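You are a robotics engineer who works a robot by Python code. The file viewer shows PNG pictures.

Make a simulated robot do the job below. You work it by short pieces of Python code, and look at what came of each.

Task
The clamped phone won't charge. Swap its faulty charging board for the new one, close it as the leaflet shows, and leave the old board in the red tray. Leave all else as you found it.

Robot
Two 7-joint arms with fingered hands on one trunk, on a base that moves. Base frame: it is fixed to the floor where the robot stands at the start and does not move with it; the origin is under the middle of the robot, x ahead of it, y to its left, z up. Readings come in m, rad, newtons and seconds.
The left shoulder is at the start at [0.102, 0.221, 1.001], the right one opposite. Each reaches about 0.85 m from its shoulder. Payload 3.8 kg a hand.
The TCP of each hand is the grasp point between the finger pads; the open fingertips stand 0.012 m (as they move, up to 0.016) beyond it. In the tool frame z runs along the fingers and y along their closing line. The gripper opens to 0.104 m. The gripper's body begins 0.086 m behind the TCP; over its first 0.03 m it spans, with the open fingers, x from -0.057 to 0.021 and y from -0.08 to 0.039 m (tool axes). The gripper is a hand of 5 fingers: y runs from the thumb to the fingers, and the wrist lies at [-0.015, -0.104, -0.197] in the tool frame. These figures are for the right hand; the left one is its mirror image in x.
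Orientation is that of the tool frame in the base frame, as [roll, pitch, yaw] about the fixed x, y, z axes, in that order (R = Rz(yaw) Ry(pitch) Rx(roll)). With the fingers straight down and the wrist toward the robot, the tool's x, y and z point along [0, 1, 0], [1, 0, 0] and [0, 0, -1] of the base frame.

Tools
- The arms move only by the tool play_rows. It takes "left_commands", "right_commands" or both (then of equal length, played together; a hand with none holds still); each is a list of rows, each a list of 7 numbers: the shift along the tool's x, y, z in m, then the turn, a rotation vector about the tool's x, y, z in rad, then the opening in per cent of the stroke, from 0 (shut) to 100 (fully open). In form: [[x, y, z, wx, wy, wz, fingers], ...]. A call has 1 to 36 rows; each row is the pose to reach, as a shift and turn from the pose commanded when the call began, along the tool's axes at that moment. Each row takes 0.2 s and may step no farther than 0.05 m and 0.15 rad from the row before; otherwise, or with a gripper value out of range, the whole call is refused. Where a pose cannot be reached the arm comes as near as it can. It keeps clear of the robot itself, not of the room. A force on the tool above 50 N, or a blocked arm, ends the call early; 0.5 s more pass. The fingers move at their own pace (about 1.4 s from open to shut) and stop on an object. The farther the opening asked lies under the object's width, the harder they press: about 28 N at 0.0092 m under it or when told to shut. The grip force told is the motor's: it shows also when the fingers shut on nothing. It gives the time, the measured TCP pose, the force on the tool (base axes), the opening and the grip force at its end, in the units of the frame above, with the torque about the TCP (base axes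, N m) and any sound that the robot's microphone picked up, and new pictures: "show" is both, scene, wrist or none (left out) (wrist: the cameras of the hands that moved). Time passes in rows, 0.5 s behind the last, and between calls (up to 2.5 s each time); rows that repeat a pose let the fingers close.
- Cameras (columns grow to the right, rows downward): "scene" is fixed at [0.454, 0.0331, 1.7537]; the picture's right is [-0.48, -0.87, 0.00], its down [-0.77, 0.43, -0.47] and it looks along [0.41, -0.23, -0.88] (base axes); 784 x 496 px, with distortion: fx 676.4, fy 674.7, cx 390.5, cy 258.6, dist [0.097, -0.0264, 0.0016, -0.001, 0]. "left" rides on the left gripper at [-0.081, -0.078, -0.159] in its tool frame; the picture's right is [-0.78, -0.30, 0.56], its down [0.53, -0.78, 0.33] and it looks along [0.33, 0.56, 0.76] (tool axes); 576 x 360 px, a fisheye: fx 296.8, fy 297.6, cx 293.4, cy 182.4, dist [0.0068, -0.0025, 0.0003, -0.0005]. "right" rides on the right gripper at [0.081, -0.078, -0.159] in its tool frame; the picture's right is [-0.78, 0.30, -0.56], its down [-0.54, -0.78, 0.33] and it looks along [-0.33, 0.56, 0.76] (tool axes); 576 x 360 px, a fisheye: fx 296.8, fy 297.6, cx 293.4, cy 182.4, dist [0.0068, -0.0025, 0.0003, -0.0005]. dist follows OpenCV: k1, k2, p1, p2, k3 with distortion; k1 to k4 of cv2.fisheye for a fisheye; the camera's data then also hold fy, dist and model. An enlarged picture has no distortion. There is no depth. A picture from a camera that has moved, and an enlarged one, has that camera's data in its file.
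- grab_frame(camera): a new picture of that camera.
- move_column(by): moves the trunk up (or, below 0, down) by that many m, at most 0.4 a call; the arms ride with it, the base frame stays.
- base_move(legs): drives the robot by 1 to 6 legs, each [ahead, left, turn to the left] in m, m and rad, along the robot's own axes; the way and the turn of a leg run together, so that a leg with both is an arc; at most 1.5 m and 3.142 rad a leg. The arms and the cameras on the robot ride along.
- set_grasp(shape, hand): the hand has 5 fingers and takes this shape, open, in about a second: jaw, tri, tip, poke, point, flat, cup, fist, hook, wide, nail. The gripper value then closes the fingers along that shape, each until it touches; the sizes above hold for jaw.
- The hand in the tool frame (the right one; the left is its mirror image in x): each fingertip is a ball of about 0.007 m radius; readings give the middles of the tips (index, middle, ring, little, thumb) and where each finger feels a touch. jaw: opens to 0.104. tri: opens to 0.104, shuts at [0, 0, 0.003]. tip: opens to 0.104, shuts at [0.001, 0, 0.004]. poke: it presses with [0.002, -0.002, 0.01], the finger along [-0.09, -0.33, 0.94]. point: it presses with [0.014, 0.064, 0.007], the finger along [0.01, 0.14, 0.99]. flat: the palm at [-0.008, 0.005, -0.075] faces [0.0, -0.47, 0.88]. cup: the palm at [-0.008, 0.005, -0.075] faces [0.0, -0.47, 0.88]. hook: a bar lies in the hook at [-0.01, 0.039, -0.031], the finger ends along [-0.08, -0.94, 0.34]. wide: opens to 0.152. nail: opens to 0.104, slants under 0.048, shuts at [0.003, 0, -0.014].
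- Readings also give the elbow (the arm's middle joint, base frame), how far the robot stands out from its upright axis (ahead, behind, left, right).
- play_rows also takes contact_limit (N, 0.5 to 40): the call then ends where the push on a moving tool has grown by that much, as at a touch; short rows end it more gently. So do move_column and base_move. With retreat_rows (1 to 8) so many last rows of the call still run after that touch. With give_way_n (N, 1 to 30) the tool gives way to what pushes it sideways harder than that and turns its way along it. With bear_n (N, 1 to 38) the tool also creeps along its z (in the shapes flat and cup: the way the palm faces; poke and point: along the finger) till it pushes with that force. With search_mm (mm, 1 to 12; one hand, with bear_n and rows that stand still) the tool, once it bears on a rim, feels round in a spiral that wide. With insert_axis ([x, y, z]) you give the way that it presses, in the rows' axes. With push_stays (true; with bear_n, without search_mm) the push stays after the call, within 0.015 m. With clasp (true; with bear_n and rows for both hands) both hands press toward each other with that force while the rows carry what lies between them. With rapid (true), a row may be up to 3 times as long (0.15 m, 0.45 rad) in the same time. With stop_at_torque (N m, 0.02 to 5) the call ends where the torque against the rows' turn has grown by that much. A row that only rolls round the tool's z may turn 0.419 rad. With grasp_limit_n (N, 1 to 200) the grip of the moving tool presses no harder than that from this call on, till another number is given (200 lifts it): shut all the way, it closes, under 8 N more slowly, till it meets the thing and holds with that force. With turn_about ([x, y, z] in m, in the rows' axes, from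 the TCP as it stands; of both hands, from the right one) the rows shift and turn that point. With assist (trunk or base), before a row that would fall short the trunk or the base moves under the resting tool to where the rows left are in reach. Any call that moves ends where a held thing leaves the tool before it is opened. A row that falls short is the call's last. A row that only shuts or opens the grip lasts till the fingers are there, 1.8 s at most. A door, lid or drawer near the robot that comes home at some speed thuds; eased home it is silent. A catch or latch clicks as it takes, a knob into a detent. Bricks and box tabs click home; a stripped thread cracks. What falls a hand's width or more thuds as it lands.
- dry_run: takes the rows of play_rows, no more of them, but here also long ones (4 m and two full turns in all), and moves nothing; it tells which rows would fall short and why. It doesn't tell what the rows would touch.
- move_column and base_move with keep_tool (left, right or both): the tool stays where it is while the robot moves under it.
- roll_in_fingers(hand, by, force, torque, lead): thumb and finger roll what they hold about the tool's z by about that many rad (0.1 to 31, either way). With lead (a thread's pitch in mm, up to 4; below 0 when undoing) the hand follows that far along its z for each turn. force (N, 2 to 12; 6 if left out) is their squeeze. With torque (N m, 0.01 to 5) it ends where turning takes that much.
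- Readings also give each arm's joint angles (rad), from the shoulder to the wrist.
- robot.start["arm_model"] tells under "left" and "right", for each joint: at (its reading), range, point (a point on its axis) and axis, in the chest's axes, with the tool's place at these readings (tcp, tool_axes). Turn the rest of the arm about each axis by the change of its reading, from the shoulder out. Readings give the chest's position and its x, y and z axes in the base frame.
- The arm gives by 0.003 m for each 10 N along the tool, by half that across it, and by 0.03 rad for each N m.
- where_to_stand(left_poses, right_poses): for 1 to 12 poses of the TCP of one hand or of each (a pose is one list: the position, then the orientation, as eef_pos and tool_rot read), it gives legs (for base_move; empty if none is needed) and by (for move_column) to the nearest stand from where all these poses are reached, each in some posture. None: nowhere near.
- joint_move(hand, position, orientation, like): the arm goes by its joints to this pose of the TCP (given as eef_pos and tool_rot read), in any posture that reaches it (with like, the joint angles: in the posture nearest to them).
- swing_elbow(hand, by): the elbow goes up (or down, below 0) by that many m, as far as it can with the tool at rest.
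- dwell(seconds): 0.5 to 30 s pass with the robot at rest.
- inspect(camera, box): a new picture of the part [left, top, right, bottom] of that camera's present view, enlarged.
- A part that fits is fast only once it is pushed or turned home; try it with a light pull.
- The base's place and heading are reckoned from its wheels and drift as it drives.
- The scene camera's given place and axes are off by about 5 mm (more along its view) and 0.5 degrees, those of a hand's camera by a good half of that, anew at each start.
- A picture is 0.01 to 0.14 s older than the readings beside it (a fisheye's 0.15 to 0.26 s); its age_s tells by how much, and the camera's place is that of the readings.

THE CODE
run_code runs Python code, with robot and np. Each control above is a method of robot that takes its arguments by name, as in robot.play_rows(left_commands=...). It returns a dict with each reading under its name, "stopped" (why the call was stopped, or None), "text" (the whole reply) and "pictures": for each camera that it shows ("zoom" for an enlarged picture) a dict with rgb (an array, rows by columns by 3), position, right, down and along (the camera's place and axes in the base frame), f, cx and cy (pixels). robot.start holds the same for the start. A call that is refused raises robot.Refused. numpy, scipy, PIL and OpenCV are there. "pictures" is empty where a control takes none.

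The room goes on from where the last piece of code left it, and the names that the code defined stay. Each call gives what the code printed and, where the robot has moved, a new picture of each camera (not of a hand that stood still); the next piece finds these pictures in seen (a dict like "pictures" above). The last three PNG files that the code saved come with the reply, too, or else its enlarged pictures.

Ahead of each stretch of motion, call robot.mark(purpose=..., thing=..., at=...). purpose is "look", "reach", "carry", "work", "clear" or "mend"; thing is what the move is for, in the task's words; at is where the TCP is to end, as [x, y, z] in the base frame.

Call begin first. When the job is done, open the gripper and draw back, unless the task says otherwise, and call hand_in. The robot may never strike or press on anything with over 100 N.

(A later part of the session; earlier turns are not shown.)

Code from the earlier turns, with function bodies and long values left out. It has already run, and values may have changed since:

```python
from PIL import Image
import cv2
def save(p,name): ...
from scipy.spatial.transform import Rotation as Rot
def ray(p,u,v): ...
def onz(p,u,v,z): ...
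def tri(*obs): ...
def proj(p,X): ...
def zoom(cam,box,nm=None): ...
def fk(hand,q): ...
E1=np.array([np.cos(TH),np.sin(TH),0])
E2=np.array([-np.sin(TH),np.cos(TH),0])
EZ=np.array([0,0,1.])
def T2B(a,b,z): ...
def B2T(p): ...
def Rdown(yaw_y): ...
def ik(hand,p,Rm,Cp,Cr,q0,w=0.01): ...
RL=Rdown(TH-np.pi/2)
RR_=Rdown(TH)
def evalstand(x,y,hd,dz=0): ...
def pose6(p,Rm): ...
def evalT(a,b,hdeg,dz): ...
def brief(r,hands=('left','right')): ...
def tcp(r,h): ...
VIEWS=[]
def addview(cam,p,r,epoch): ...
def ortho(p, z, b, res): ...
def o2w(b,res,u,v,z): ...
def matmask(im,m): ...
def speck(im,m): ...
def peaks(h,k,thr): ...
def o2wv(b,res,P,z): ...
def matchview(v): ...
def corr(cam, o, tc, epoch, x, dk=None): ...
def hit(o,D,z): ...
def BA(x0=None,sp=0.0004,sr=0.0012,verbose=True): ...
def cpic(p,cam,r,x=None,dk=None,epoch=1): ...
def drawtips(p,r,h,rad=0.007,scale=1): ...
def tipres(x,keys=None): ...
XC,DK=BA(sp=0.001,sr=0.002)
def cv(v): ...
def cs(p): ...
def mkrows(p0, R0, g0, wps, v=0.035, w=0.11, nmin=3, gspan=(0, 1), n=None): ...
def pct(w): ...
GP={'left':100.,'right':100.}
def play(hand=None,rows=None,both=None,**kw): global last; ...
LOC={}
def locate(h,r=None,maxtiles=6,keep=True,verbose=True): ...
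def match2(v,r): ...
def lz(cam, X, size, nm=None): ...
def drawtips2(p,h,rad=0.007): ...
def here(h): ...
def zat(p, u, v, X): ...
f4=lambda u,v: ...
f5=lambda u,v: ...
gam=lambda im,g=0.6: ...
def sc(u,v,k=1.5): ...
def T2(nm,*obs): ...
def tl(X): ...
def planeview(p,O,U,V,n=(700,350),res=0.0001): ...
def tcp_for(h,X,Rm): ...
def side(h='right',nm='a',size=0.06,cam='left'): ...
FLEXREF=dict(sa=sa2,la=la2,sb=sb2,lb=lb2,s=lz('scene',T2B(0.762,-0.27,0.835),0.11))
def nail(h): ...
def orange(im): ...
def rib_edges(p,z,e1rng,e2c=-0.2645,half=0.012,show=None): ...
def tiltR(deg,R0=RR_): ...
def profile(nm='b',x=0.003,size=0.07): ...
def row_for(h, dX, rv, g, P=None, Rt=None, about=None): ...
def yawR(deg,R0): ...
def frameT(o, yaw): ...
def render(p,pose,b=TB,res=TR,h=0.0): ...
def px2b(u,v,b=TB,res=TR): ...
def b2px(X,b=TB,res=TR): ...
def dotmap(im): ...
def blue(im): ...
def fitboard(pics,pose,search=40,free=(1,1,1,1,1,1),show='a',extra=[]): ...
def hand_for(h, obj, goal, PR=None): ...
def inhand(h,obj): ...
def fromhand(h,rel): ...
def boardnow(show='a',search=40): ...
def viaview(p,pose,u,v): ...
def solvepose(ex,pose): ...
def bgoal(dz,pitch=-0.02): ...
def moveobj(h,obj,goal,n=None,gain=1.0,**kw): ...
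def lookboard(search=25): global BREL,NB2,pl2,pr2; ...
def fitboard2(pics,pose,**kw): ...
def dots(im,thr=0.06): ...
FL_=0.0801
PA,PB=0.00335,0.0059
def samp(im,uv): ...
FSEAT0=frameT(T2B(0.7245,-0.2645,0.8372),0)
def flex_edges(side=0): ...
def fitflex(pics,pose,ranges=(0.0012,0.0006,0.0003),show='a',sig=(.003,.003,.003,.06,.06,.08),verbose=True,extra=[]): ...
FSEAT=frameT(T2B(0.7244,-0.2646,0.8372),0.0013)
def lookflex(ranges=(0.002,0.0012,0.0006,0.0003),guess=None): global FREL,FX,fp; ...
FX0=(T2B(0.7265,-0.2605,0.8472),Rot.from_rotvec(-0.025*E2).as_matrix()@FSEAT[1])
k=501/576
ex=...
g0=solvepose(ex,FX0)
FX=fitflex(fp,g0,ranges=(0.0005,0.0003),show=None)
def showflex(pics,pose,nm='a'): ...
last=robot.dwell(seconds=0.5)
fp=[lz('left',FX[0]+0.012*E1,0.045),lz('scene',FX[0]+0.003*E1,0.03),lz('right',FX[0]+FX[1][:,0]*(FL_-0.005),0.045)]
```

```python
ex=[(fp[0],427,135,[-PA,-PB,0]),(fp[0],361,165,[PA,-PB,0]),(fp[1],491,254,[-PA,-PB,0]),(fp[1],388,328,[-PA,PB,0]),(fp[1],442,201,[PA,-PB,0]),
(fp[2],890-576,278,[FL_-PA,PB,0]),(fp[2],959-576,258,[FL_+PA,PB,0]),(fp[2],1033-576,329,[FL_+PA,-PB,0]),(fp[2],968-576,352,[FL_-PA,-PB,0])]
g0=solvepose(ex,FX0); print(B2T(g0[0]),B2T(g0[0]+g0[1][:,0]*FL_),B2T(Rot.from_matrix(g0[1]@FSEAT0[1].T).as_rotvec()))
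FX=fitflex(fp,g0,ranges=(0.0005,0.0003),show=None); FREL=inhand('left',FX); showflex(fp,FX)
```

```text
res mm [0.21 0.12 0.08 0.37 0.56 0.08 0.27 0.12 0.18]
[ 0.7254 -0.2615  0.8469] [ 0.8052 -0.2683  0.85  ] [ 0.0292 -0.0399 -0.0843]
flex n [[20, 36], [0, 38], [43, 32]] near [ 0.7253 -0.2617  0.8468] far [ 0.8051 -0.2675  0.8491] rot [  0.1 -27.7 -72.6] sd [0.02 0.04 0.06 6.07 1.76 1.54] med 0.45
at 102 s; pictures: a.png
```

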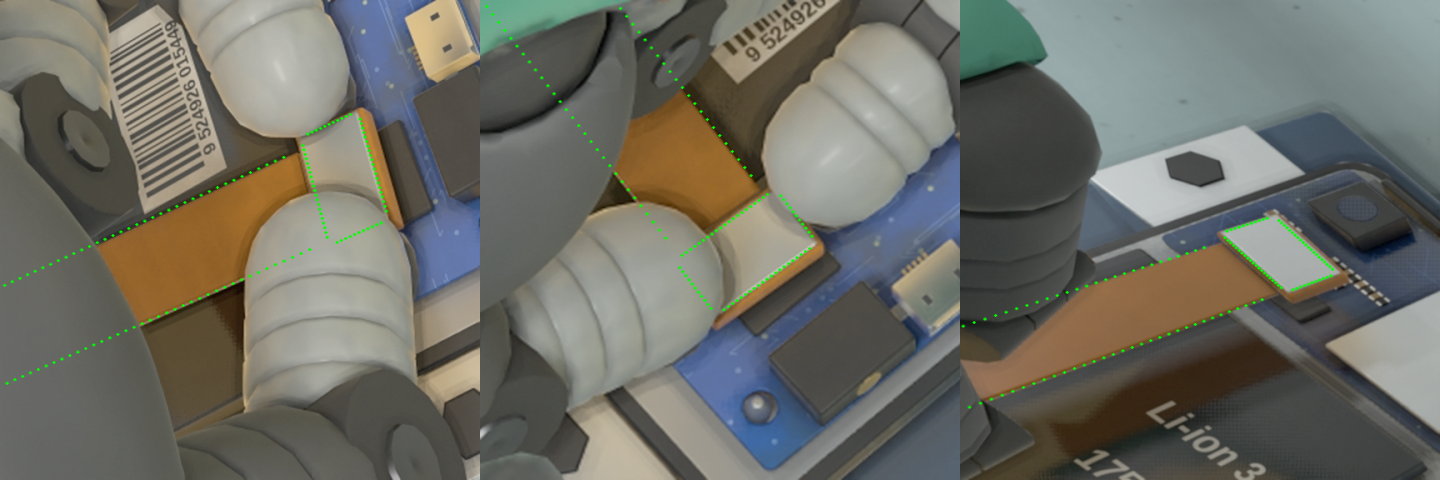

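```python
def moveobj(h,obj,goal,n=None,gain=1.0,hold=2,**kw):
    P,Rt=here(h); rv=Rot.from_matrix(goal[1]@obj[1].T).as_rotvec()*gain; dX=(goal[0]-obj[0])
    if n is None: n=int(max(2,np.ceil(max(np.linalg.norm(dX)/0.004,np.linalg.norm(rv)/0.04))))
    s=[0.5-0.5*np.cos(np.pi*(i+1)/n) for i in range(n)]+[1]*hold
    print('move',np.round(B2T(dX)*1000,2),np.round(B2T(rv)*1000,1))
    return play(h,[row_for(h,dX*t,rv*t,GP[h],about=obj[0]) for t in s],**kw)
def lookflex(ranges=(0.0008,0.0005,0.0003),guess=None):
    global FX,FREL,fp
    locate('left'); locate('right',keep=False,verbose=False)
    g=fromhand('left',FREL) if guess is None else guess
    print('pred',B2T(g[0]),B2T(g[0]+g[1][:,0]*FL_))
    fp=[lz('left',g[0]+0.012*E1,0.045),lz('scene',g[0]+0.003*E1,0.03),lz('right',g[0]+g[1][:,0]*(FL_-0.005),0.045)]
    FX=fitflex(fp,g,ranges=ranges,show=None,sig=(.001,.001,.001,.02,.02,.02)); FREL=inhand('left',FX); showflex(fp,FX)
    print('  errN',np.round(B2T(FX[0]-FSEAT[0])*1000,2),'errF',np.round(B2T(FX[0]+FX[1][:,0]*FL_-FSEAT[0]-FSEAT[1][:,0]*FL_)*1000,2))
goal=(FSEAT[0]+0.0028*EZ,Rot.from_rotvec(-0.008*E2).as_matrix()@FSEAT[1])
moveobj('left',FX,goal,n=4,hold=1); lookflex()
```

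```text
move [-0.88 -2.88 -6.84] [-0.4 19.7 73.9]
stopped: None t 103.6
left T [ 0.7276 -0.2671  0.8269] B [0.769, -0.0966, 0.8269] rot [-3.092, 0.13, 0.3] F [0.6, 0.6, -0.7] M [-0.01, 0.0, 0.01] w 0.0068 gf 9.7 elb [0.7714 0.1608 1.0185]
TEXT: ["left joints allow a turn about the tool's z of: [1.92, -2.967]"]
locate left n [76, 18, 18, 18, 11] dk [ 2.12 -1.53 -0.08  0.71  0.18  1.14] sd [0.02 0.02 0.04] med 0.21 TCP [ 0.7283 -0.2671  0.828 ] rot err(T,mrad) [ 46.4 129.7  69.8]
pred [ 0.7245 -0.2667  0.8417] [ 0.8046 -0.2668  0.8421]
flex n [[5, 0], [0, 0], [10, 9]] near [ 0.7245 -0.2667  0.8423] far [ 0.8046 -0.2669  0.8429] rot [ 3.6 -7.1 -1.7] sd [ 1.    0.32  0.57 14.39 15.29  8.93] med 0.18
  errN [ 0.14 -2.12  5.1 ] errF [ 0.14 -2.36  5.67]
at 104 s; pictures: scene, left, a.png
```

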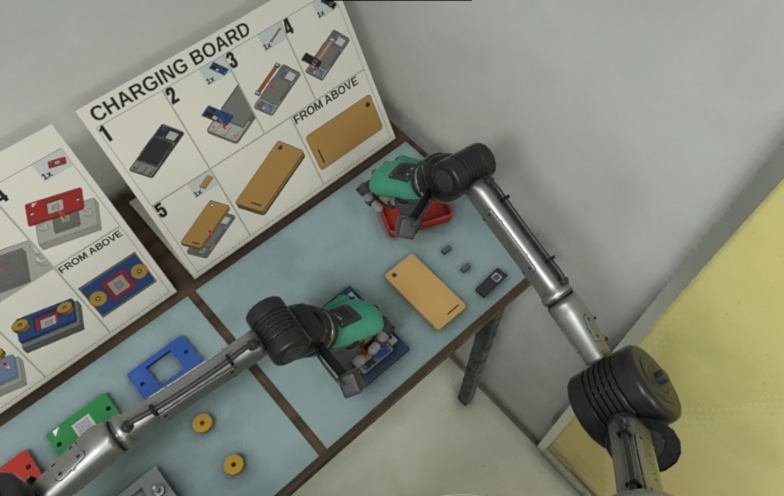

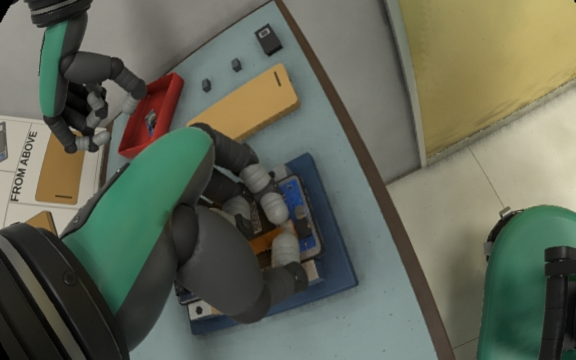

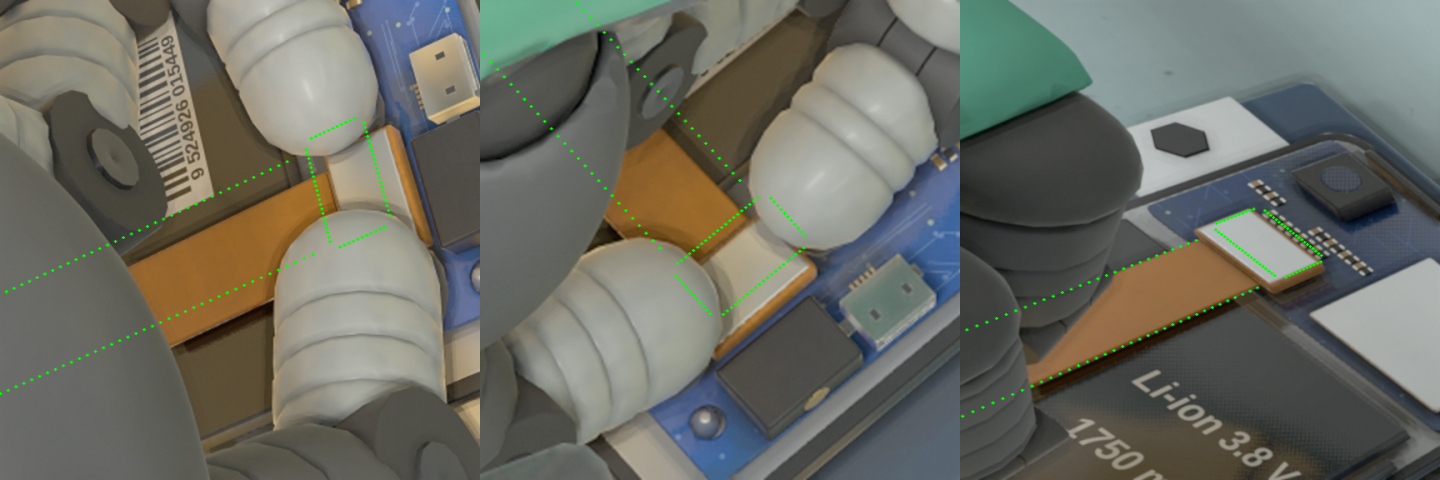

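```python
tp,tR=tcp(last,'left')
for i in range(3):
    r=robot.inspect(camera='left',box=[250,180,330,260]); p=r['pictures']['zoom']
    print(tR.T@(p['position']-tp),tR.T@p['along'],p['age_s'],r.get('clock'),r.get('left_eef_pos'))
for v in VIEWS[-5:]: print(v['cam'],tR.T@(v['p']['position']-tp),tR.T@v['p']['along'],v['p']['age_s'])
for v in VIEWS:
    if v['cam']=='left' and v['key'][1]>40: print(v['key'],np.round(v['tcp'][1].T@(v['p']['position']-v['tcp'][0]),4),end='; ')
locate('left'); locate('right',keep=False)
```

```text
[-0.081  -0.0783 -0.1588] [0.3332 0.5564 0.7612] 0.198 None None
[-0.081  -0.0783 -0.1588] [0.3332 0.5564 0.7612] 0.198 None None
[-0.081  -0.0783 -0.1588] [0.3332 0.5564 0.7612] 0.198 None None
left [-0.081  -0.0783 -0.1588] [0.3332 0.5564 0.7612] 0.198
left [-0.081  -0.0783 -0.1588] [0.3332 0.5564 0.7612] 0.198
left [-0.081  -0.0783 -0.1588] [0.3332 0.5564 0.7612] 0.198
left [-0.081  -0.0783 -0.1588] [0.3332 0.5564 0.7612] 0.198
left [-0.081  -0.0783 -0.1588] [0.3332 0.5564 0.7612] 0.198
('left', 49.5) [-0.0815 -0.0779 -0.1603]; ('left', 49.5) [-0.0815 -0.0779 -0.1603]; ('left', 49.5) [-0.0815 -0.0779 -0.1603]; ('left', 49.5) [-0.0815 -0.0779 -0.1603]; ('left', 49.5) [-0.0815 -0.0779 -0.1603]; ('left', 50.6) [-0.0804 -0.0764 -0.1592]; ('left', 50.6) [-0.0804 -0.0764 -0.1592]; ('left', 50.6) [-0.0804 -0.0764 -0.1592]; ('left', 50.6) [-0.0804 -0.0764 -0.1592]; ('left', 50.6) [-0.0804 -0.0764 -0.1592]; ('left', 51.8) [-0.0794 -0.0769 -0.1596]; ('left', 51.8) [-0.0794 -0.0769 -0.1596]; ('left', 51.8) [-0.0794 -0.0769 -0.1596]; ('left', 51.8) [-0.0794 -0.0769 -0.1596]; ('left', 52.5) [-0.0807 -0.0803 -0.1601]; ('left', 52.5) [-0.0807 -0.0803 -0.1601]; ('left', 52.5) [-0.0807 -0.0803 -0.1601]; ('left', 52.5) [-0.0807 -0.0803 -0.1601]; ('left', 54.0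) [-0.0802 -0.0793 -0.1597]; ('left', 54.0) [-0.0802 -0.0793 -0.1597]; ('left', 54.0) [-0.0802 -0.0793 -0.1597]; ('left', 54.0) [-0.0802 -0.0793 -0.1597]; ('left', 55.7) [-0.0825 -0.079  -0.1588]; ('left', 55.7) [-0.0825 -0.079  -0.1588]; ('left', 55.7) [-0.0825 -0.079  -0.1588]; ('left', 55.7) [-0.0825 -0.079  -0.1588]; ('left', 56.6) [-0.082  -0.0785 -0.1585]; ('left', 56.6) [-0.082  -0.0785 -0.1585]; ('left', 56.6) [-0.082  -0.0785 -0.1585]; ('left', 56.6) [-0.082  -0.0785 -0.1585]; ('left', 57.5) [-0.0819 -0.0784 -0.1587]; ('left', 57.5) [-0.0819 -0.0784 -0.1587]; ('left', 57.5) [-0.0819 -0.0784 -0.1587]; ('left', 57.5) [-0.0819 -0.0784 -0.1587]; ('left', 59.2) [-0.0795 -0.0773 -0.1598]; ('left', 59.2) [-0.0795 -0.0773 -0.1598]; ('left', 59.2) [-0.0795 -0.0773 -0.1598]; ('left', 59.2) [-0.0795 -0.0773 -0.1598]; ('left', 61.2) [-0.0795 -0.0778 -0.1598]; ('left', 61.2) [-0.0795 -0.0778 -0.1598]; ('left', 61.2) [-0.0795 -0.0778 -0.1598]; ('left', 61.2) [-0.0795 -0.0778 -0.1598]; ('left', 63.8) [-0.0799 -0.0776 -0.1596]; ('left', 63.8) [-0.0799 -0.0776 -0.1596]; ('left', 63.8) [-0.0799 -0.0776 -0.1596]; ('left', 101.8) [-0.0805 -0.0773 -0.1611]; ('left', 101.8) [-0.0805 -0.0773 -0.1611]; ('left', 101.8) [-0.0805 -0.0773 -0.1611]; ('left', 101.8) [-0.0805 -0.0773 -0.1611]; ('left', 101.8) [-0.0805 -0.0773 -0.1611]; ('left', 102.3) [-0.0807 -0.0774 -0.161 ]; ('left', 102.3) [-0.0807 -0.0774 -0.161 ]; ('left', 102.3) [-0.0807 -0.0774 -0.161 ]; ('left', 102.3) [-0.0807 -0.0774 -0.161 ]; ('left', 103.6) [-0.081  -0.0783 -0.1588]; ('left', 103.6) [-0.081  -0.0783 -0.1588]; ('left', 103.6) [-0.081  -0.0783 -0.1588]; ('left', 103.6) [-0.081  -0.0783 -0.1588]; ('left', 103.6) [-0.081  -0.0783 -0.1588]; locate left n [75, 18, 19, 12, 18] dk [ 2.1  -1.5  -0.05  0.72  0.18  1.13] sd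 [0.02 0.02 0.04] med 0.21 TCP [ 0.7283 -0.2671  0.828 ] rot err(T,mrad) [ 46.4 129.7  69.9]
locate right n [70, 43, 30, 34, 25, 44] dk [-1.27 -1.37  1.58 -0.17  0.89  2.7 ] sd [0.02 0.02 0.02] med 0.22 TCP [ 0.8668 -0.436   0.8618] rot err(T,mrad) [ -4.5  -2.8 213.9]
at 104 s; pictures: 909_zoom.png, 910_zoom.png, 911_zoom.png
```

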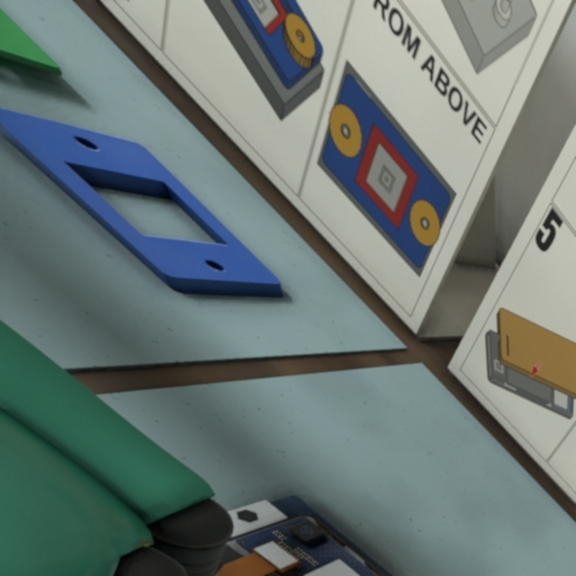

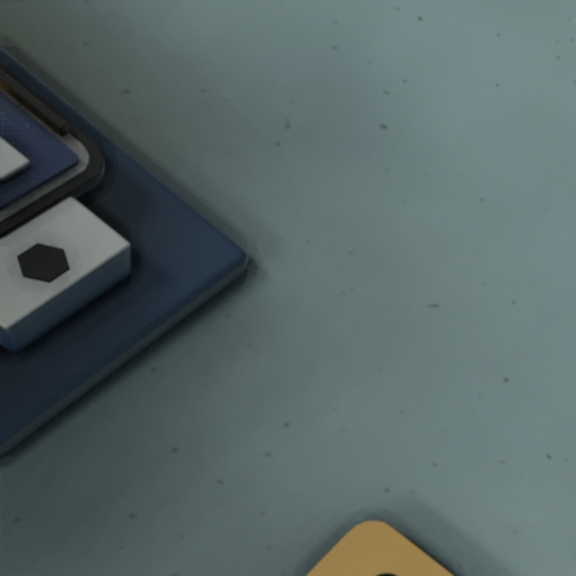

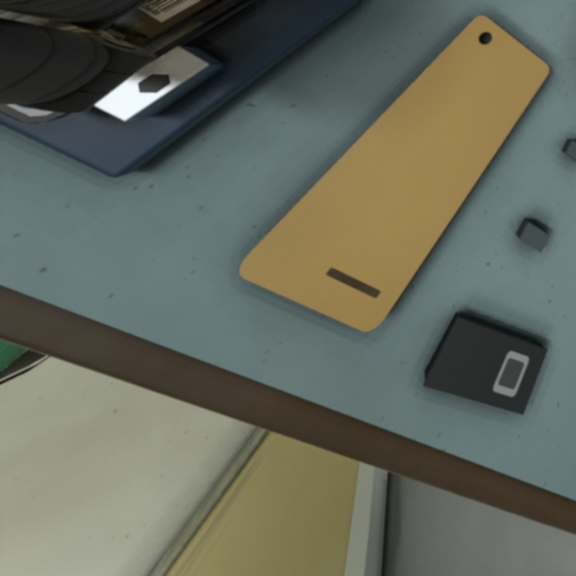

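```python
CAMREL={}; RELK={}
for h in ('left','right'):
    d={}
    for v in VIEWS:
        if v['cam']==h:
            tp,tR=v['tcp']; p=v['p']; d[v['key'][1]]=(tR.T@(p['position']-tp),tR.T@np.stack([p['right'],p['down'],p['along']],1))
    o=np.mean([a[0] for a in d.values()],0); Rm=Rot.from_matrix([a[1] for a in d.values()]).mean().as_matrix(); CAMREL[h]=(o,Rm); RELK[h]=d
    print(h,o,np.std([a[0] for a in d.values()],0),np.std([Rot.from_matrix(a[1]@Rm.T).as_rotvec() for a in d.values()],0))
    print({k:np.round((a[0]-o)*1000,1).tolist() for k,a in d.items() if k in (10.8,13.8,19.0,26.1,34.3,36.6,38.4,45.8,49.5,51.8,55.7,57.5,67.3,69.8,85.0)})
_locate0=locate
def locate(h,r=None,keep=True,verbose=True):
    out=_locate0(h,r,keep=keep,verbose=False)
    if out is None: return None
    g=robot.grab_frame(camera=h)['pictures'][h]; gc=cpic(g,h,LOC[h]['r'],dk=LOC[h]['dk'])
    k=6 if h=='left' else 12; o,Rm=CAMREL[h]
    Rt=np.stack([gc['right'],gc['down'],gc['along']],1)@(Rot.from_rotvec(XC[k:k+3]).as_matrix()@Rm).T; Rt=Rot.from_matrix(Rt).as_matrix()
    P=gc['position']-Rt@(o+XC[k+3:k+6]); LOC[h]['P']=P; LOC[h]['R']=Rt
    if verbose: print('locate',h,'TCP',B2T(P),'-reading',np.round(B2T(P-tcp(LOC[h]['r'],h)[0])*1000,1),'rot',np.round(B2T(Rot.from_matrix(Rt@(RL if h=='left' else RR_).T).as_rotvec())*1000,1))
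    return P,Rt
dn=RELK['left'][102.3][0]-CAMREL['left'][0]
FREL=(FREL[0]*0+inhand('left',FX)[0],FREL[1])
locate('left')
g=(T2B(0.7230,-0.2660,0.8400),FSEAT[1])
lookflex(ranges=(0.0015,0.0008,0.0005,0.0003),guess=g)
```

```text
left [-0.0808 -0.078  -0.1597] [0.0009 0.0008 0.0008] [0.0013 0.0011 0.0013]
{10.8: [0.1, -0.1, -0.1], 13.8: [-0.8, 0.1, 1.4], 19.0: [-0.2, 0.2, -0.5], 26.1: [-0.4, 0.4, -0.7], 49.5: [-0.8, 0.1, -0.6], 51.8: [1.3, 1.1, 0.1], 55.7: [-1.7, -1.0, 1.0], 57.5: [-1.1, -0.4, 1.0]}
right [ 0.0809 -0.077  -0.16  ] [0.0009 0.001  0.001 ] [0.0014 0.0016 0.0013]
{10.8: [-0.2, -0.8, -0.6], 34.3: [-0.4, 0.3, -0.1], 36.6: [0.7, -2.2, 0.4], 38.4: [0.1, 0.9, -0.1], 45.8: [-1.7, -0.2, -0.1], 49.5: [-1.5, -1.7, 0.7], 67.3: [-0.2, -0.3, 1.7], 69.8: [-0.8, 1.7, 0.2], 85.0: [-0.2, 0.8, -0.5]}
locate left TCP [ 0.7277 -0.2669  0.8271] -reading [0.1 0.3 0.2] rot [ 46.1 130.9  69.2]
locate left TCP [ 0.7277 -0.2669  0.8271] -reading [0.1 0.3 0.2] rot [ 46.1 130.9  69.2]
pred [ 0.723 -0.266  0.84 ] [ 0.8031 -0.2659  0.84  ]
flex n [[4, 36], [3, 37], [12, 32]] near [ 0.7235 -0.2657  0.8393] far [ 0.8036 -0.2647  0.8393] rot [37.7  0.4 13. ] sd [ 0.04  0.08  0.14 13.47  2.08  2.83] med 0.53
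  errN [-0.86 -1.12  2.12] errF [-0.87 -0.19  2.11]
at 104 s; pictures: a.png
```

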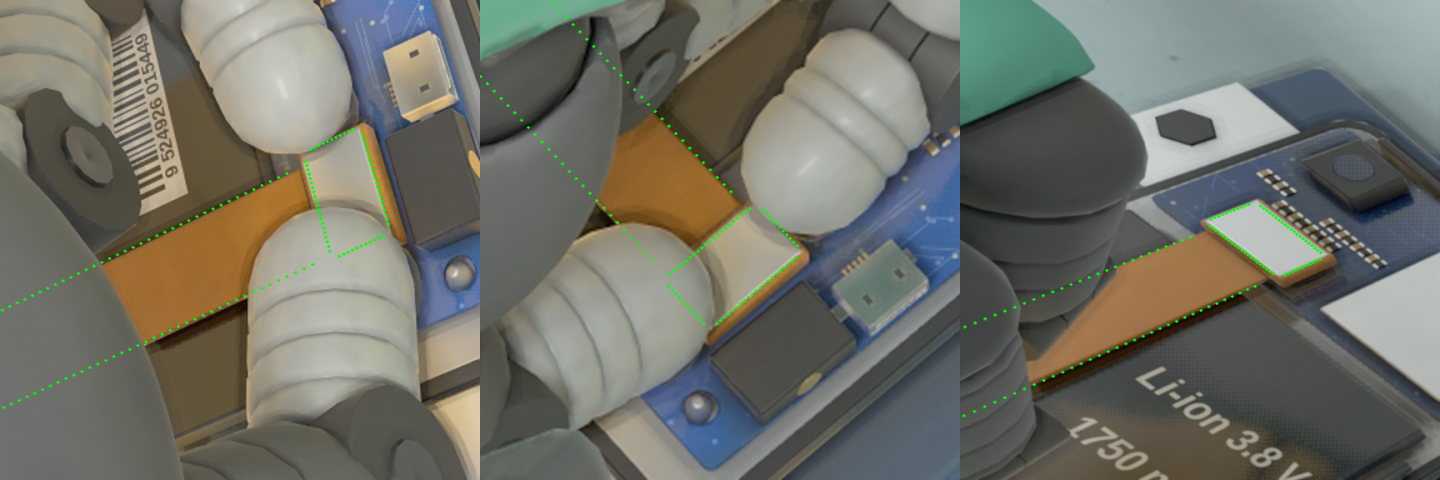

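```python
for i in range(2):
    FX=fitflex(fp,FX,ranges=(0.0008,0.0005,0.0003),show=None,sig=(.002,.002,.002,.05,.03,.03))
FREL=inhand('left',FX); showflex(fp,FX)
print('  errN',np.round(B2T(FX[0]-FSEAT[0])*1000,2),'errF',np.round(B2T(FX[0]+FX[1][:,0]*FL_-FSEAT[0]-FSEAT[1][:,0]*FL_)*1000,2))
bb=(-0.008,0.012,-0.010,0.010)
ims=[gam(render(p,FX,b=bb,res=0.00005),0.7).copy() for p in fp[:2]]+[gam(render(fp[2],(FX[0]+FX[1][:,0]*(FL_-0.004),FX[1]),b=bb,res=0.00005),0.7).copy()]
for im,a0 in zip(ims,(0,0,0.004)):
    cv2.rectangle(im,tuple(int(c) for c in b2px([a0+PA,PB],bb)),tuple(int(c) for c in b2px([a0-PA,-PB],bb)),(0,255,0),1)
Image.fromarray(np.hstack(ims)).save('b.png')
```

```text
flex n [[4, 36], [3, 37], [12, 32]] near [ 0.7235 -0.2657  0.8393] far [ 0.8036 -0.2647  0.8393] rot [41.2  0.8 13.6] sd [ 0.04  0.07  0.13 11.07  2.06  2.63] med 0.44
flex n [[4, 36], [3, 37], [12, 32]] near [ 0.7235 -0.2657  0.8393] far [ 0.8036 -0.2646  0.8393] rot [41.3  0.8 13.7] sd [ 0.04  0.07  0.13 11.02  2.07  2.64] med 0.44
  errN [-0.85 -1.14  2.1 ] errF [-0.86 -0.15  2.05]
at 104 s; pictures: a.png, b.png
```

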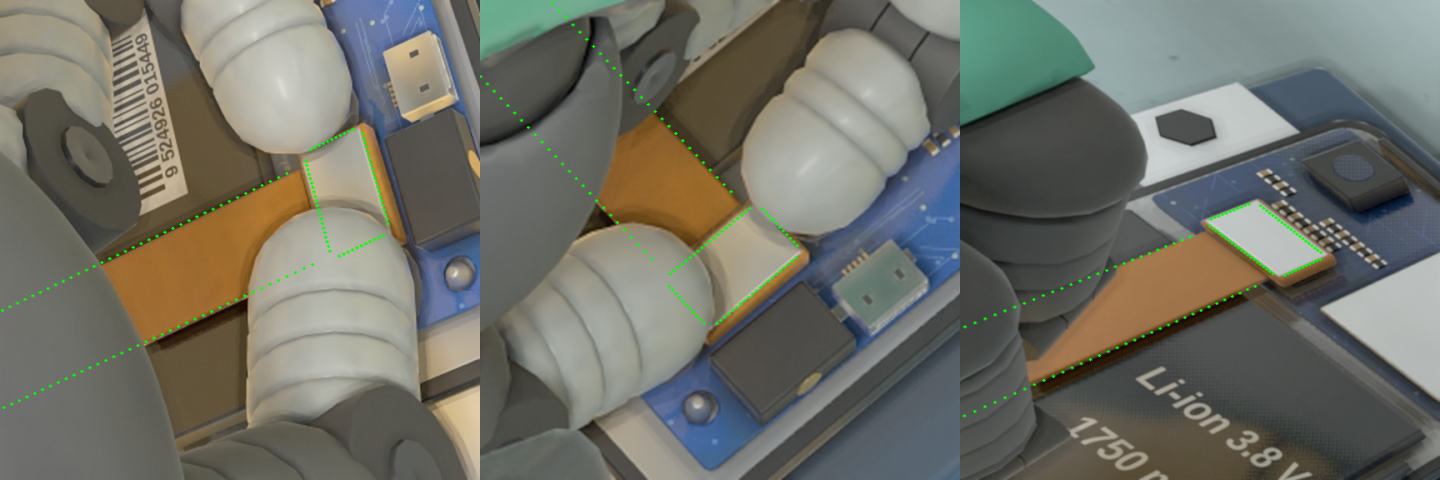

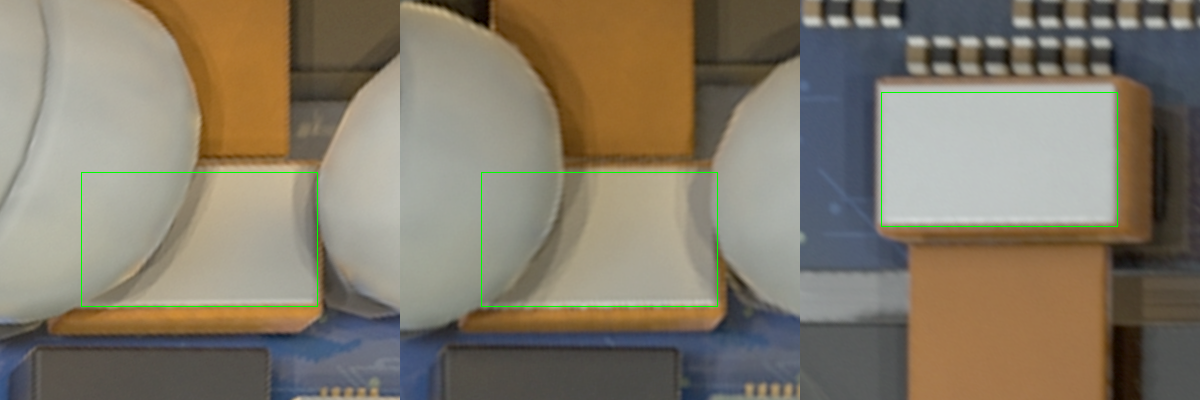

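```python
PA=0.00353
FX=fitflex(fp,FX,ranges=(0.0005,0.0003),show=None,sig=(.002,.002,.002,.02,.03,.03)); FREL=inhand('left',FX)
FS2=fitflex([FLEXREF['s'],FLEXREF['la'],FLEXREF['lb'],FLEXREF['sa'],FLEXREF['sb']],FSEAT0,show=None,ranges=(0.0004,0.0003))
rv=B2T(Rot.from_matrix(FX[1]@FSEAT[1].T).as_rotvec())
goal=(FSEAT[0]+0.0011*EZ-0.0001*E2,Rot.from_rotvec(rv[0]*E1*0.6).as_matrix()@FSEAT[1])
moveobj('left',FX,goal,n=2,hold=2); lookflex(ranges=(0.001,0.0006,0.0003))
```

```text
flex n [[3, 35], [3, 37], [11, 33]] near [ 0.7237 -0.2657  0.8393] far [ 0.8038 -0.2648  0.8395] rot [41.9 -1.4 12. ] sd [0.05 0.07 0.14 9.43 2.2  2.79] med 0.42
flex n [[134, 81], [81, 53], [95, 32], [105, 49], [94, 35]] near [ 0.7245 -0.2645  0.8373] far [ 0.8046 -0.2644  0.8374] rot [ 4.6 -1.5  1.2] sd [0.01 0.02 0.02 1.56 0.5  0.36] med 0.47
move [ 0.71  1.03 -1.03] [-16.8   1.5 -10.7]
stopped: None t 104.5
left T [ 0.7286 -0.2666  0.824 ] B [0.7699, -0.0959, 0.824] rot [-3.104, 0.13, 0.288] F [0.1, 0.3, -0.3] M [0.01, 0.02, -0.02] w 0.0068 gf 10.6 elb [0.7701 0.1608 1.018 ]
TEXT: ["left joints allow a turn about the tool's z of: [1.92, -2.967]"]
locate left TCP [ 0.7288 -0.2663  0.8265] -reading [0.2 0.4 2.5] rot [ 33.6 132.   60.9]
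pred [ 0.7248 -0.265   0.8387] [ 0.8049 -0.2646  0.8387]
flex n [[3, 36], [4, 38], [13, 38]] near [ 0.7245 -0.2647  0.8392] far [ 0.8046 -0.2664  0.8413] rot [ 11.4 -26.2 -21.9] sd [0.05 0.09 0.15 9.75 3.86 4.08] med 0.89
  errN [ 0.14 -0.07  1.99] errF [ 0.1  -1.93  4.08]
at 105 s; pictures: scene, a.png
```

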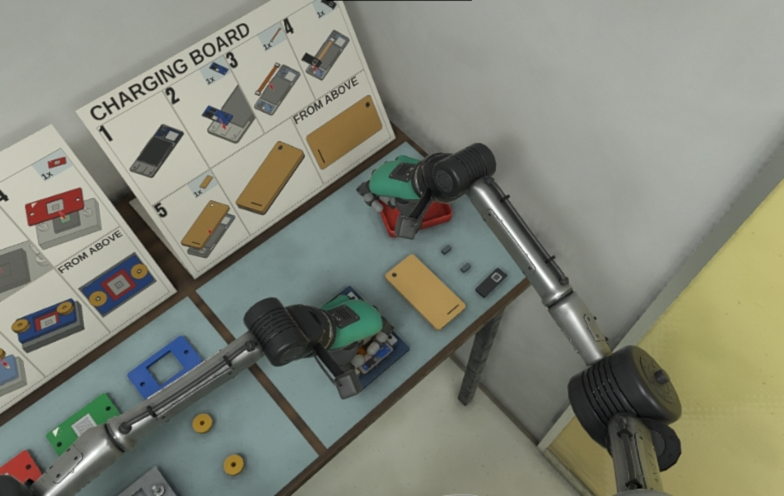

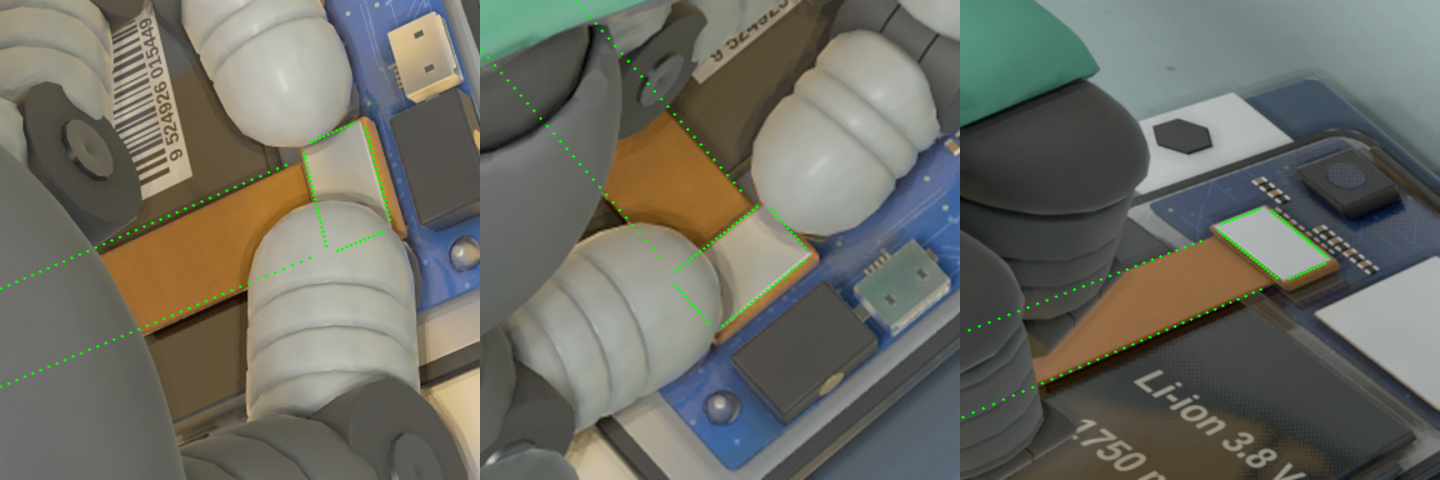

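```python
def orange(im):
    f=im.astype(np.float32); d=f[...,0]-f[...,2]
    return d/max(40,np.percentile(d,97))*0.7
FS2=fitflex([FLEXREF['s'],FLEXREF['la'],FLEXREF['lb'],FLEXREF['sa'],FLEXREF['sb']],FSEAT0,show=None,ranges=(0.0004,0.0003))
g=(T2B(0.7247,-0.2649,0.8388),Rot.from_rotvec(0.02*E1).as_matrix()@FSEAT[1])
FX=fitflex(fp,g,ranges=(0.001,0.0006,0.0004,0.0003),show=None,sig=(.002,.002,.002,.02,.03,.03)); FREL=inhand('left',FX); showflex(fp,FX)
print('  errN',np.round(B2T(FX[0]-FSEAT[0])*1000,2),'errF',np.round(B2T(FX[0]+FX[1][:,0]*FL_-FSEAT[0]-FSEAT[1][:,0]*FL_)*1000,2))
```

```text
flex n [[138, 70], [85, 53], [104, 32], [105, 54], [95, 39]] near [ 0.7245 -0.2646  0.8375] far [ 0.8046 -0.2645  0.8376] rot [32.2 -0.9  0.9] sd [0.01 0.01 0.02 1.59 0.5  0.31] med 0.26
flex n [[35, 21], [15, 25], [37, 51]] near [ 0.7249 -0.2649  0.8384] far [ 0.805  -0.2649  0.8393] rot [ 37.  -11.3   0.6] sd [0.02 0.04 0.07 9.18 1.44 1.28] med 0.42
  errN [ 0.51 -0.32  1.19] errF [ 0.5  -0.39  2.1 ]
at 105 s; pictures: a.png
```

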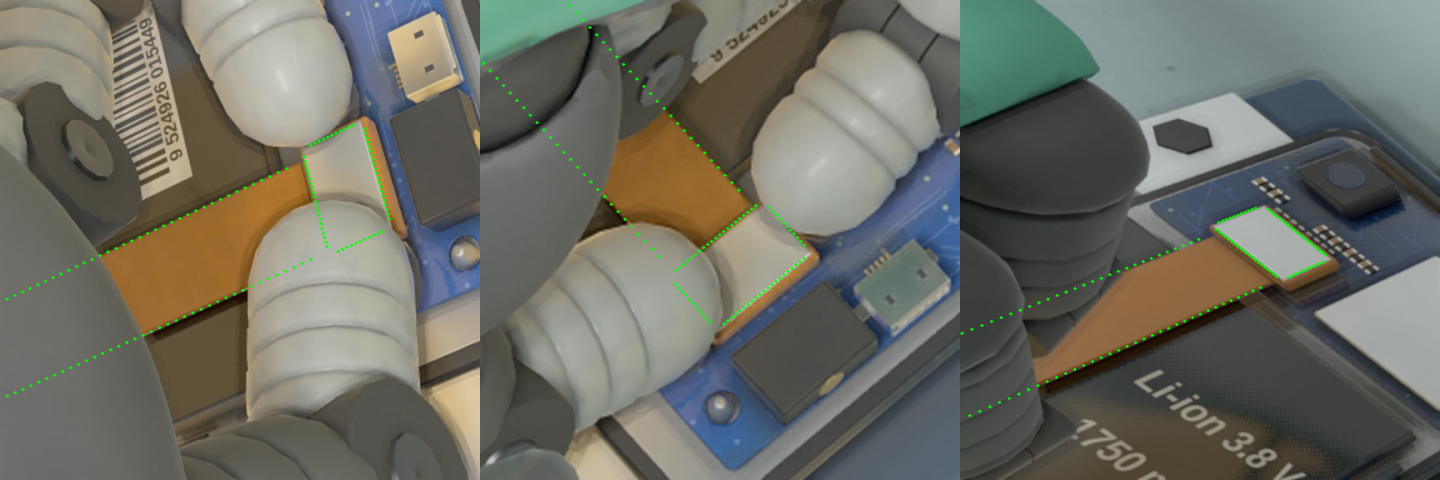

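```python
FSEAT=frameT(T2B(0.7245,-0.2646,0.8375),0.001)
robot.mark(purpose='work',thing='the flex cable',at=list(map(float,here('left')[0]-0.001*EZ)))
rows=[row_for('left',-EZ*d+min(d/0.001,1)*(-0.0002*E1+0.00015*E2),0.010*E2*min(d/0.001,1),0,about=FX[0]) for d in np.arange(0.0005,0.0041,0.0005)]
play('left',rows,contact_limit=3); print(last.get('left_touch'))
last=robot.dwell(seconds=0.5); brief(last,['left'])
lookflex(ranges=(0.001,0.0006,0.0004,0.0003),guess=FSEAT)
```

```text
stopped: stopped in row 7 (left hand): the force on the tool changed by as much as was asked; the commanded pose now lies on the row's line, as far along as the tool got t 106.4
left T [ 0.7282 -0.266   0.8237] B [0.7694, -0.0954, 0.8237] rot [-3.104, 0.142, 0.29] F [-1.2, -0.2, 2.0] M [-0.03, 0.01, -0.01] w 0.0066 gf 10.4 elb [0.7698 0.1615 1.0163]
TEXT: ["left joints allow a turn about the tool's z of: [1.92, -2.967]", "stopped in row 7 (left hand): the force on the tool changed by as much as was asked; the commanded pose now lies on the row's line, as far along as the tool got"]
[[-0.0015, 0.0058, -0.008], None, None, None, [0.0004, -0.0068, -0.0081]]
stopped: None t 106.9
left T [ 0.7279 -0.2647  0.8244] B [0.7688, -0.0942, 0.8244] rot [-3.106, 0.144, 0.29] F [0.8, -0.2, 1.2] M [-0.01, -0.01, 0.01] w 0.0065 gf 10.2 elb [0.7701 0.1654 1.0187]
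locate left TCP [ 0.7281 -0.2654  0.8259] -reading [ 0.2 -0.7  1.5] rot [ 32.8 143.9  60.7]
pred [ 0.7245 -0.2646  0.8375] [ 0.8046 -0.2645  0.8375]
flex n [[35, 26], [17, 19], [34, 48]] near [ 0.7241 -0.2648  0.8381] far [ 0.8041 -0.2632  0.8408] rot [170.2 -31.6  21.9] sd [0.02 0.05 0.07 6.64 1.51 1.38] med 0.52
  errN [-0.4  -0.18  0.58] errF [-0.46  1.27  3.25]
at 107 s; pictures: scene, a.png
```

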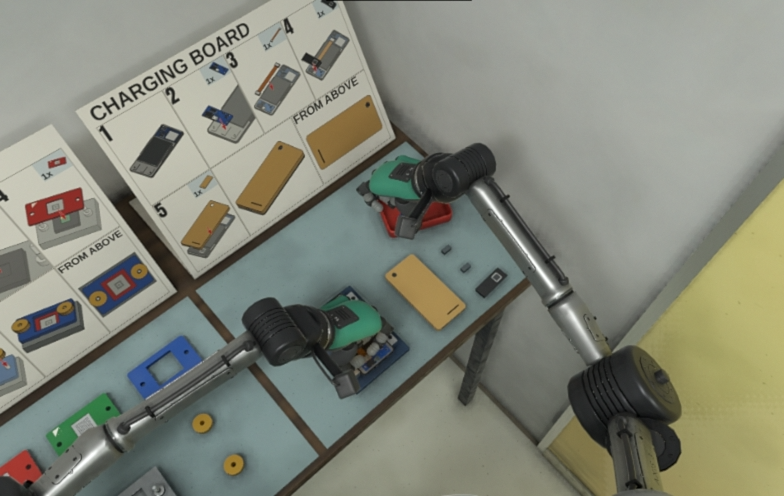

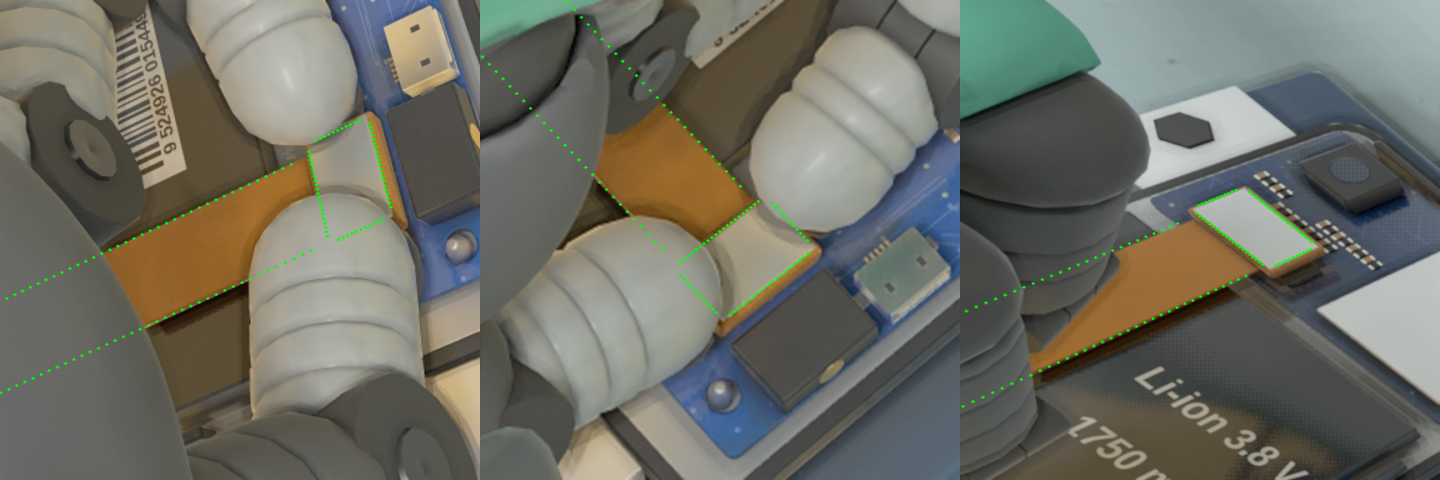

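```python
a=lz('left',FX[0]-0.002*EZ,0.028); b=lz('scene',FX[0]-0.002*EZ,0.022); c=lz('right',FX[0]+FX[1][:,0]*FL_,0.03)
Image.fromarray(gam(cv2.resize(a['rgb'],None,fx=1.5,fy=1.5,interpolation=cv2.INTER_CUBIC),0.6)).save('a.png')
Image.fromarray(gam(b['rgb'],0.6)).save('b.png'); Image.fromarray(gam(c['rgb'],0.6)).save('c.png'); print(last['left_fingertips'],last.get('left_touch'))
```

```text
[[-0.0043, 0.0107, -0.0117], [0.0074, -0.002, -0.0588], [0.0253, -0.004, -0.0653], [0.0367, -0.0058, -0.0705], [-0.0028, -0.0135, -0.0159]] [[-0.0007, 0.0066, -0.0069], None, None, None, [-0.0002, -0.0065, -0.0083]]
at 107 s; pictures: a.png, b.png, c.png
```

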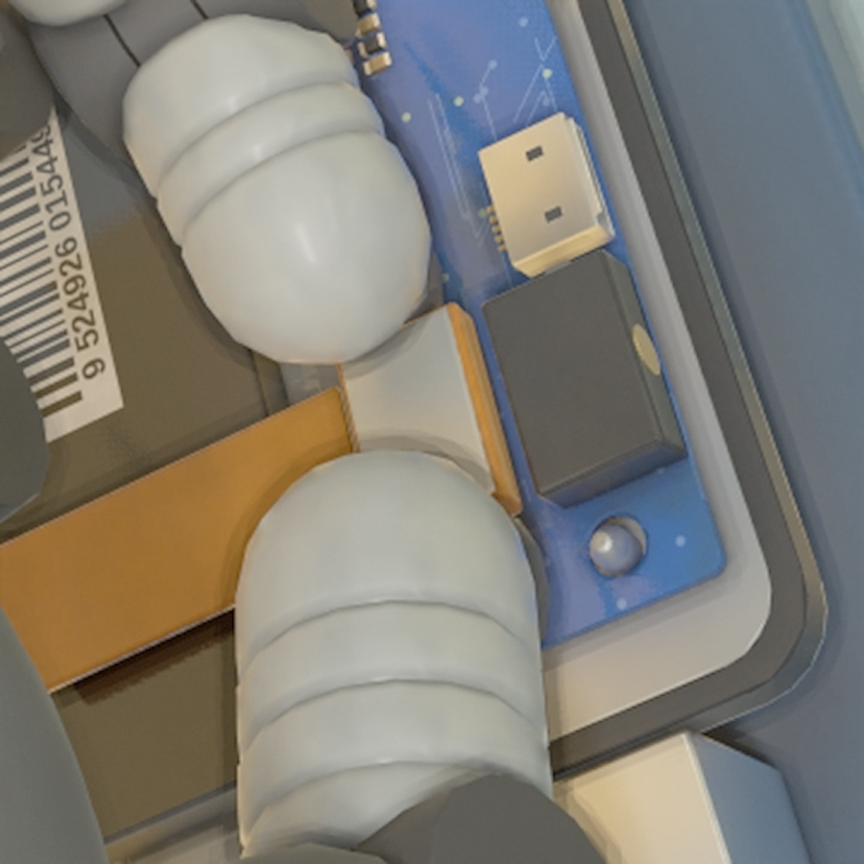

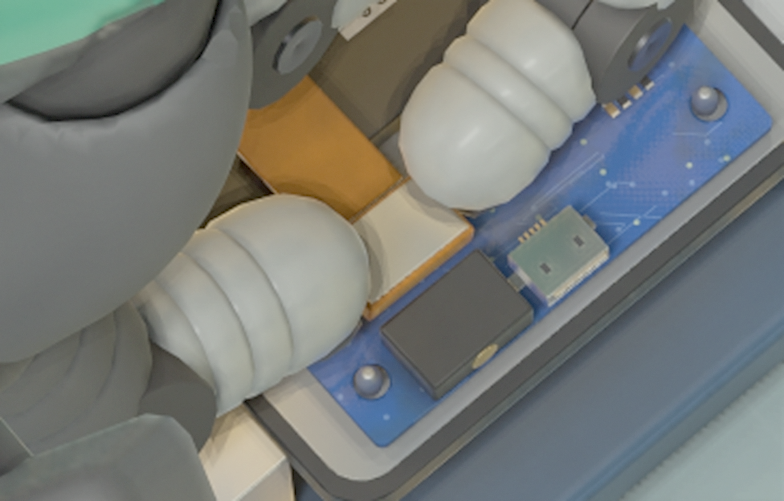

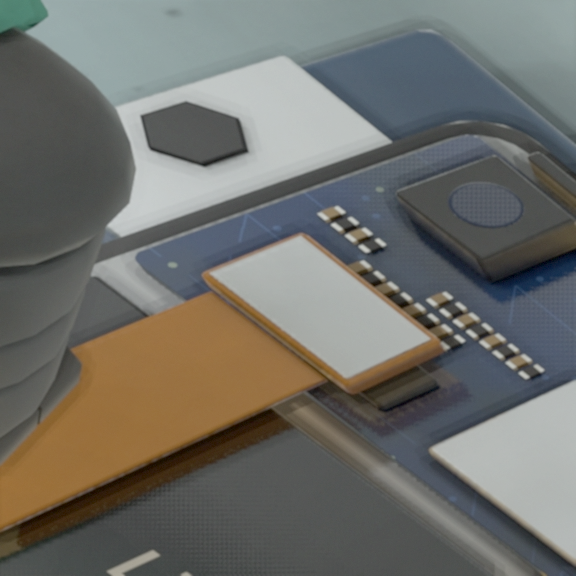

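```python
import inspect
lookflex()
print(last['text'])
```

```text
locate left TCP [ 0.7281 -0.2654  0.8259] -reading [ 0.2 -0.7  1.5] rot [ 32.8 143.9  60.7]
pred [ 0.7241 -0.2648  0.8381] [ 0.8041 -0.2632  0.8408]
flex n [[35, 27], [17, 20], [34, 50]] near [ 0.7241 -0.2648  0.838 ] far [ 0.8041 -0.2632  0.8407] rot [173.  -31.2  22.8] sd [0.02 0.05 0.06 5.96 1.49 1.25] med 0.4
  errN [-0.4  -0.22  0.55] errF [-0.45  1.3   3.19]
clock: 106.9
left_eef_pos: [0.7688, -0.0942, 0.8244]
left_tool_rot: [-3.106, 0.144, 0.29]
left_wrist_force: [0.8, -0.2, 1.2]
left_mean force: [0.34, 0.21, 1.95]
left_moment: [-0.01, -0.01, 0.01]
left_grip_width: 0.0065
left_gripper_force: 10.2
left_shape: nail
left_fingertips: [[-0.0043, 0.0107, -0.0117], [0.0074, -0.002, -0.0588], [0.0253, -0.004, -0.0653], [0.0367, -0.0058, -0.0705], [-0.0028, -0.0135, -0.0159]]
left_touch: [[-0.0007, 0.0066, -0.0069], -, -, -, [-0.0002, -0.0065, -0.0083]]
left_joint angles: [1.211, 0.473, -1.34, 1.728, 1.159, -1.0, 0.195]
left_elbow: [0.7132, 0.3344, 1.0187]
right_eef_pos: [0.9428, -0.2308, 0.8592]
right_tool_rot: [3.14, 0.003, 2.01]
right_wrist_force: [-0.4, -0.2, 0.6]
right_mean force: [-0.19, -0.03, 0.35]
right_moment: [0.0, -0.02, 0.02]
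right_grip_width: 0.0296
right_gripper_force: 0.0
right_shape: nail
right_fingertips: [[0.0019, 0.023, -0.0133], [-0.0086, -0.0032, -0.0473], [-0.0252, -0.0071, -0.0543], [-0.0371, -0.008, -0.0617], [0.0023, -0.0228, -0.0151]]
right_joint angles: [1.031, 0.469, -0.627, 1.251, 0.986, -1.216, -0.323]
right_elbow: [0.5304, -0.3088, 0.9926]
trunk travel left (down, up): [-0.222, 0.235]
robot x, y, heading: [0.3506, 0.0854, -0.246]
stands out: [0.711, 0.389, 0.396, 0.415]
chest position: [0.3604, 0.0836, 1.1498]
chest axes: [[0.959, -0.2434, -0.1453], [0.246, 0.9693, 0.0], [0.1408, -0.0357, 0.9894]]
at 107 s; pictures: a.png
```

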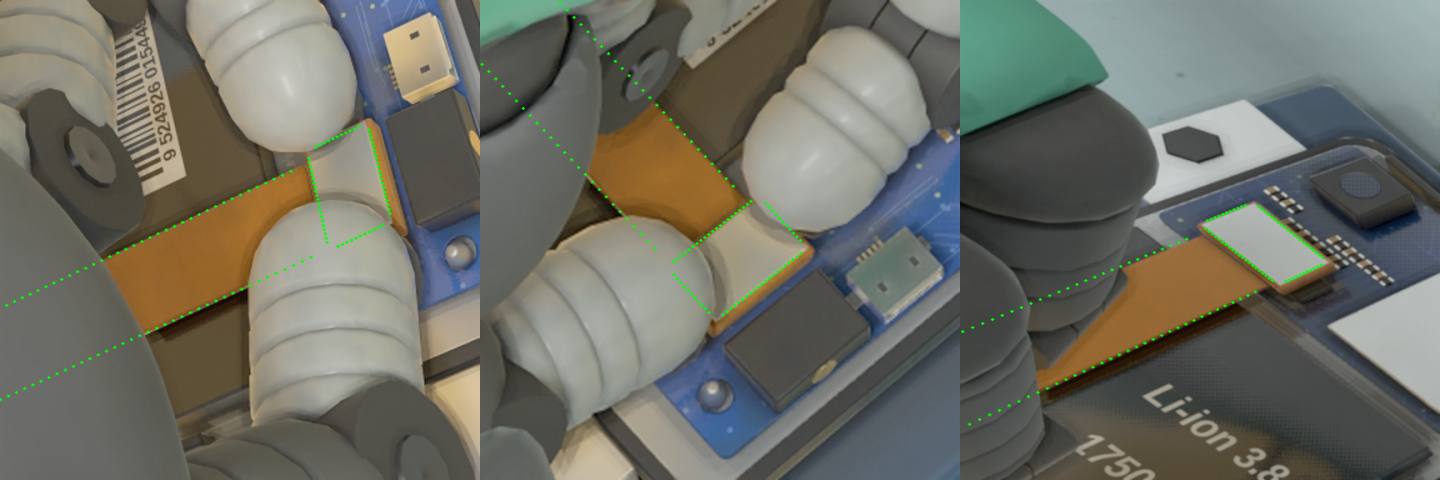

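```python
robot.mark(purpose="carry",thing="flex cable",at=[float(x) for x in tcp(last,'left')[0]])
locate('left')
rv=-0.045*E1+0.024*E2-0.016*EZ
goal=(FX[0]+0.0004*E1+0.0002*E2-0.0000*EZ, Rot.from_rotvec(rv).as_matrix()@FX[1])
moveobj('left',FX,goal,n=3,hold=2,show='none')
lookflex()
```

```text
locate left TCP [ 0.7281 -0.2654  0.8259] -reading [ 0.2 -0.7  1.5] rot [ 32.8 143.9  60.7]
move [0.4 0.2 0. ] [-45.  24. -16.]
stopped: None t 108.1
left T [ 0.727  -0.267   0.8252] B [0.7684, -0.0966, 0.8252] rot [3.134, 0.174, 0.26] F [0.9, 0.0, 0.7] M [0.01, -0.01, -0.03] w 0.0068 gf 10.0 elb [0.7683 0.169  1.0143]
TEXT: ["left joints allow a turn about the tool's z of: [2.094, -3.142]"]
locate left TCP [ 0.7271 -0.2665  0.8256] -reading [0.1 0.5 0.4] rot [-11.  171.2  35.2]
pred [ 0.7234 -0.2653  0.8378] [ 0.8035 -0.2653  0.8383]
flex n [[33, 28], [21, 24], [34, 52]] near [ 0.7237 -0.2653  0.8377] far [ 0.8037 -0.2627  0.8407] rot [127.4 -34.6  34.8] sd [0.02 0.05 0.06 5.98 1.31 1.2 ] med 0.46
  errN [-0.81 -0.72  0.22] errF [-0.91  1.8   3.16]
at 108 s; pictures: scene, a.png
```

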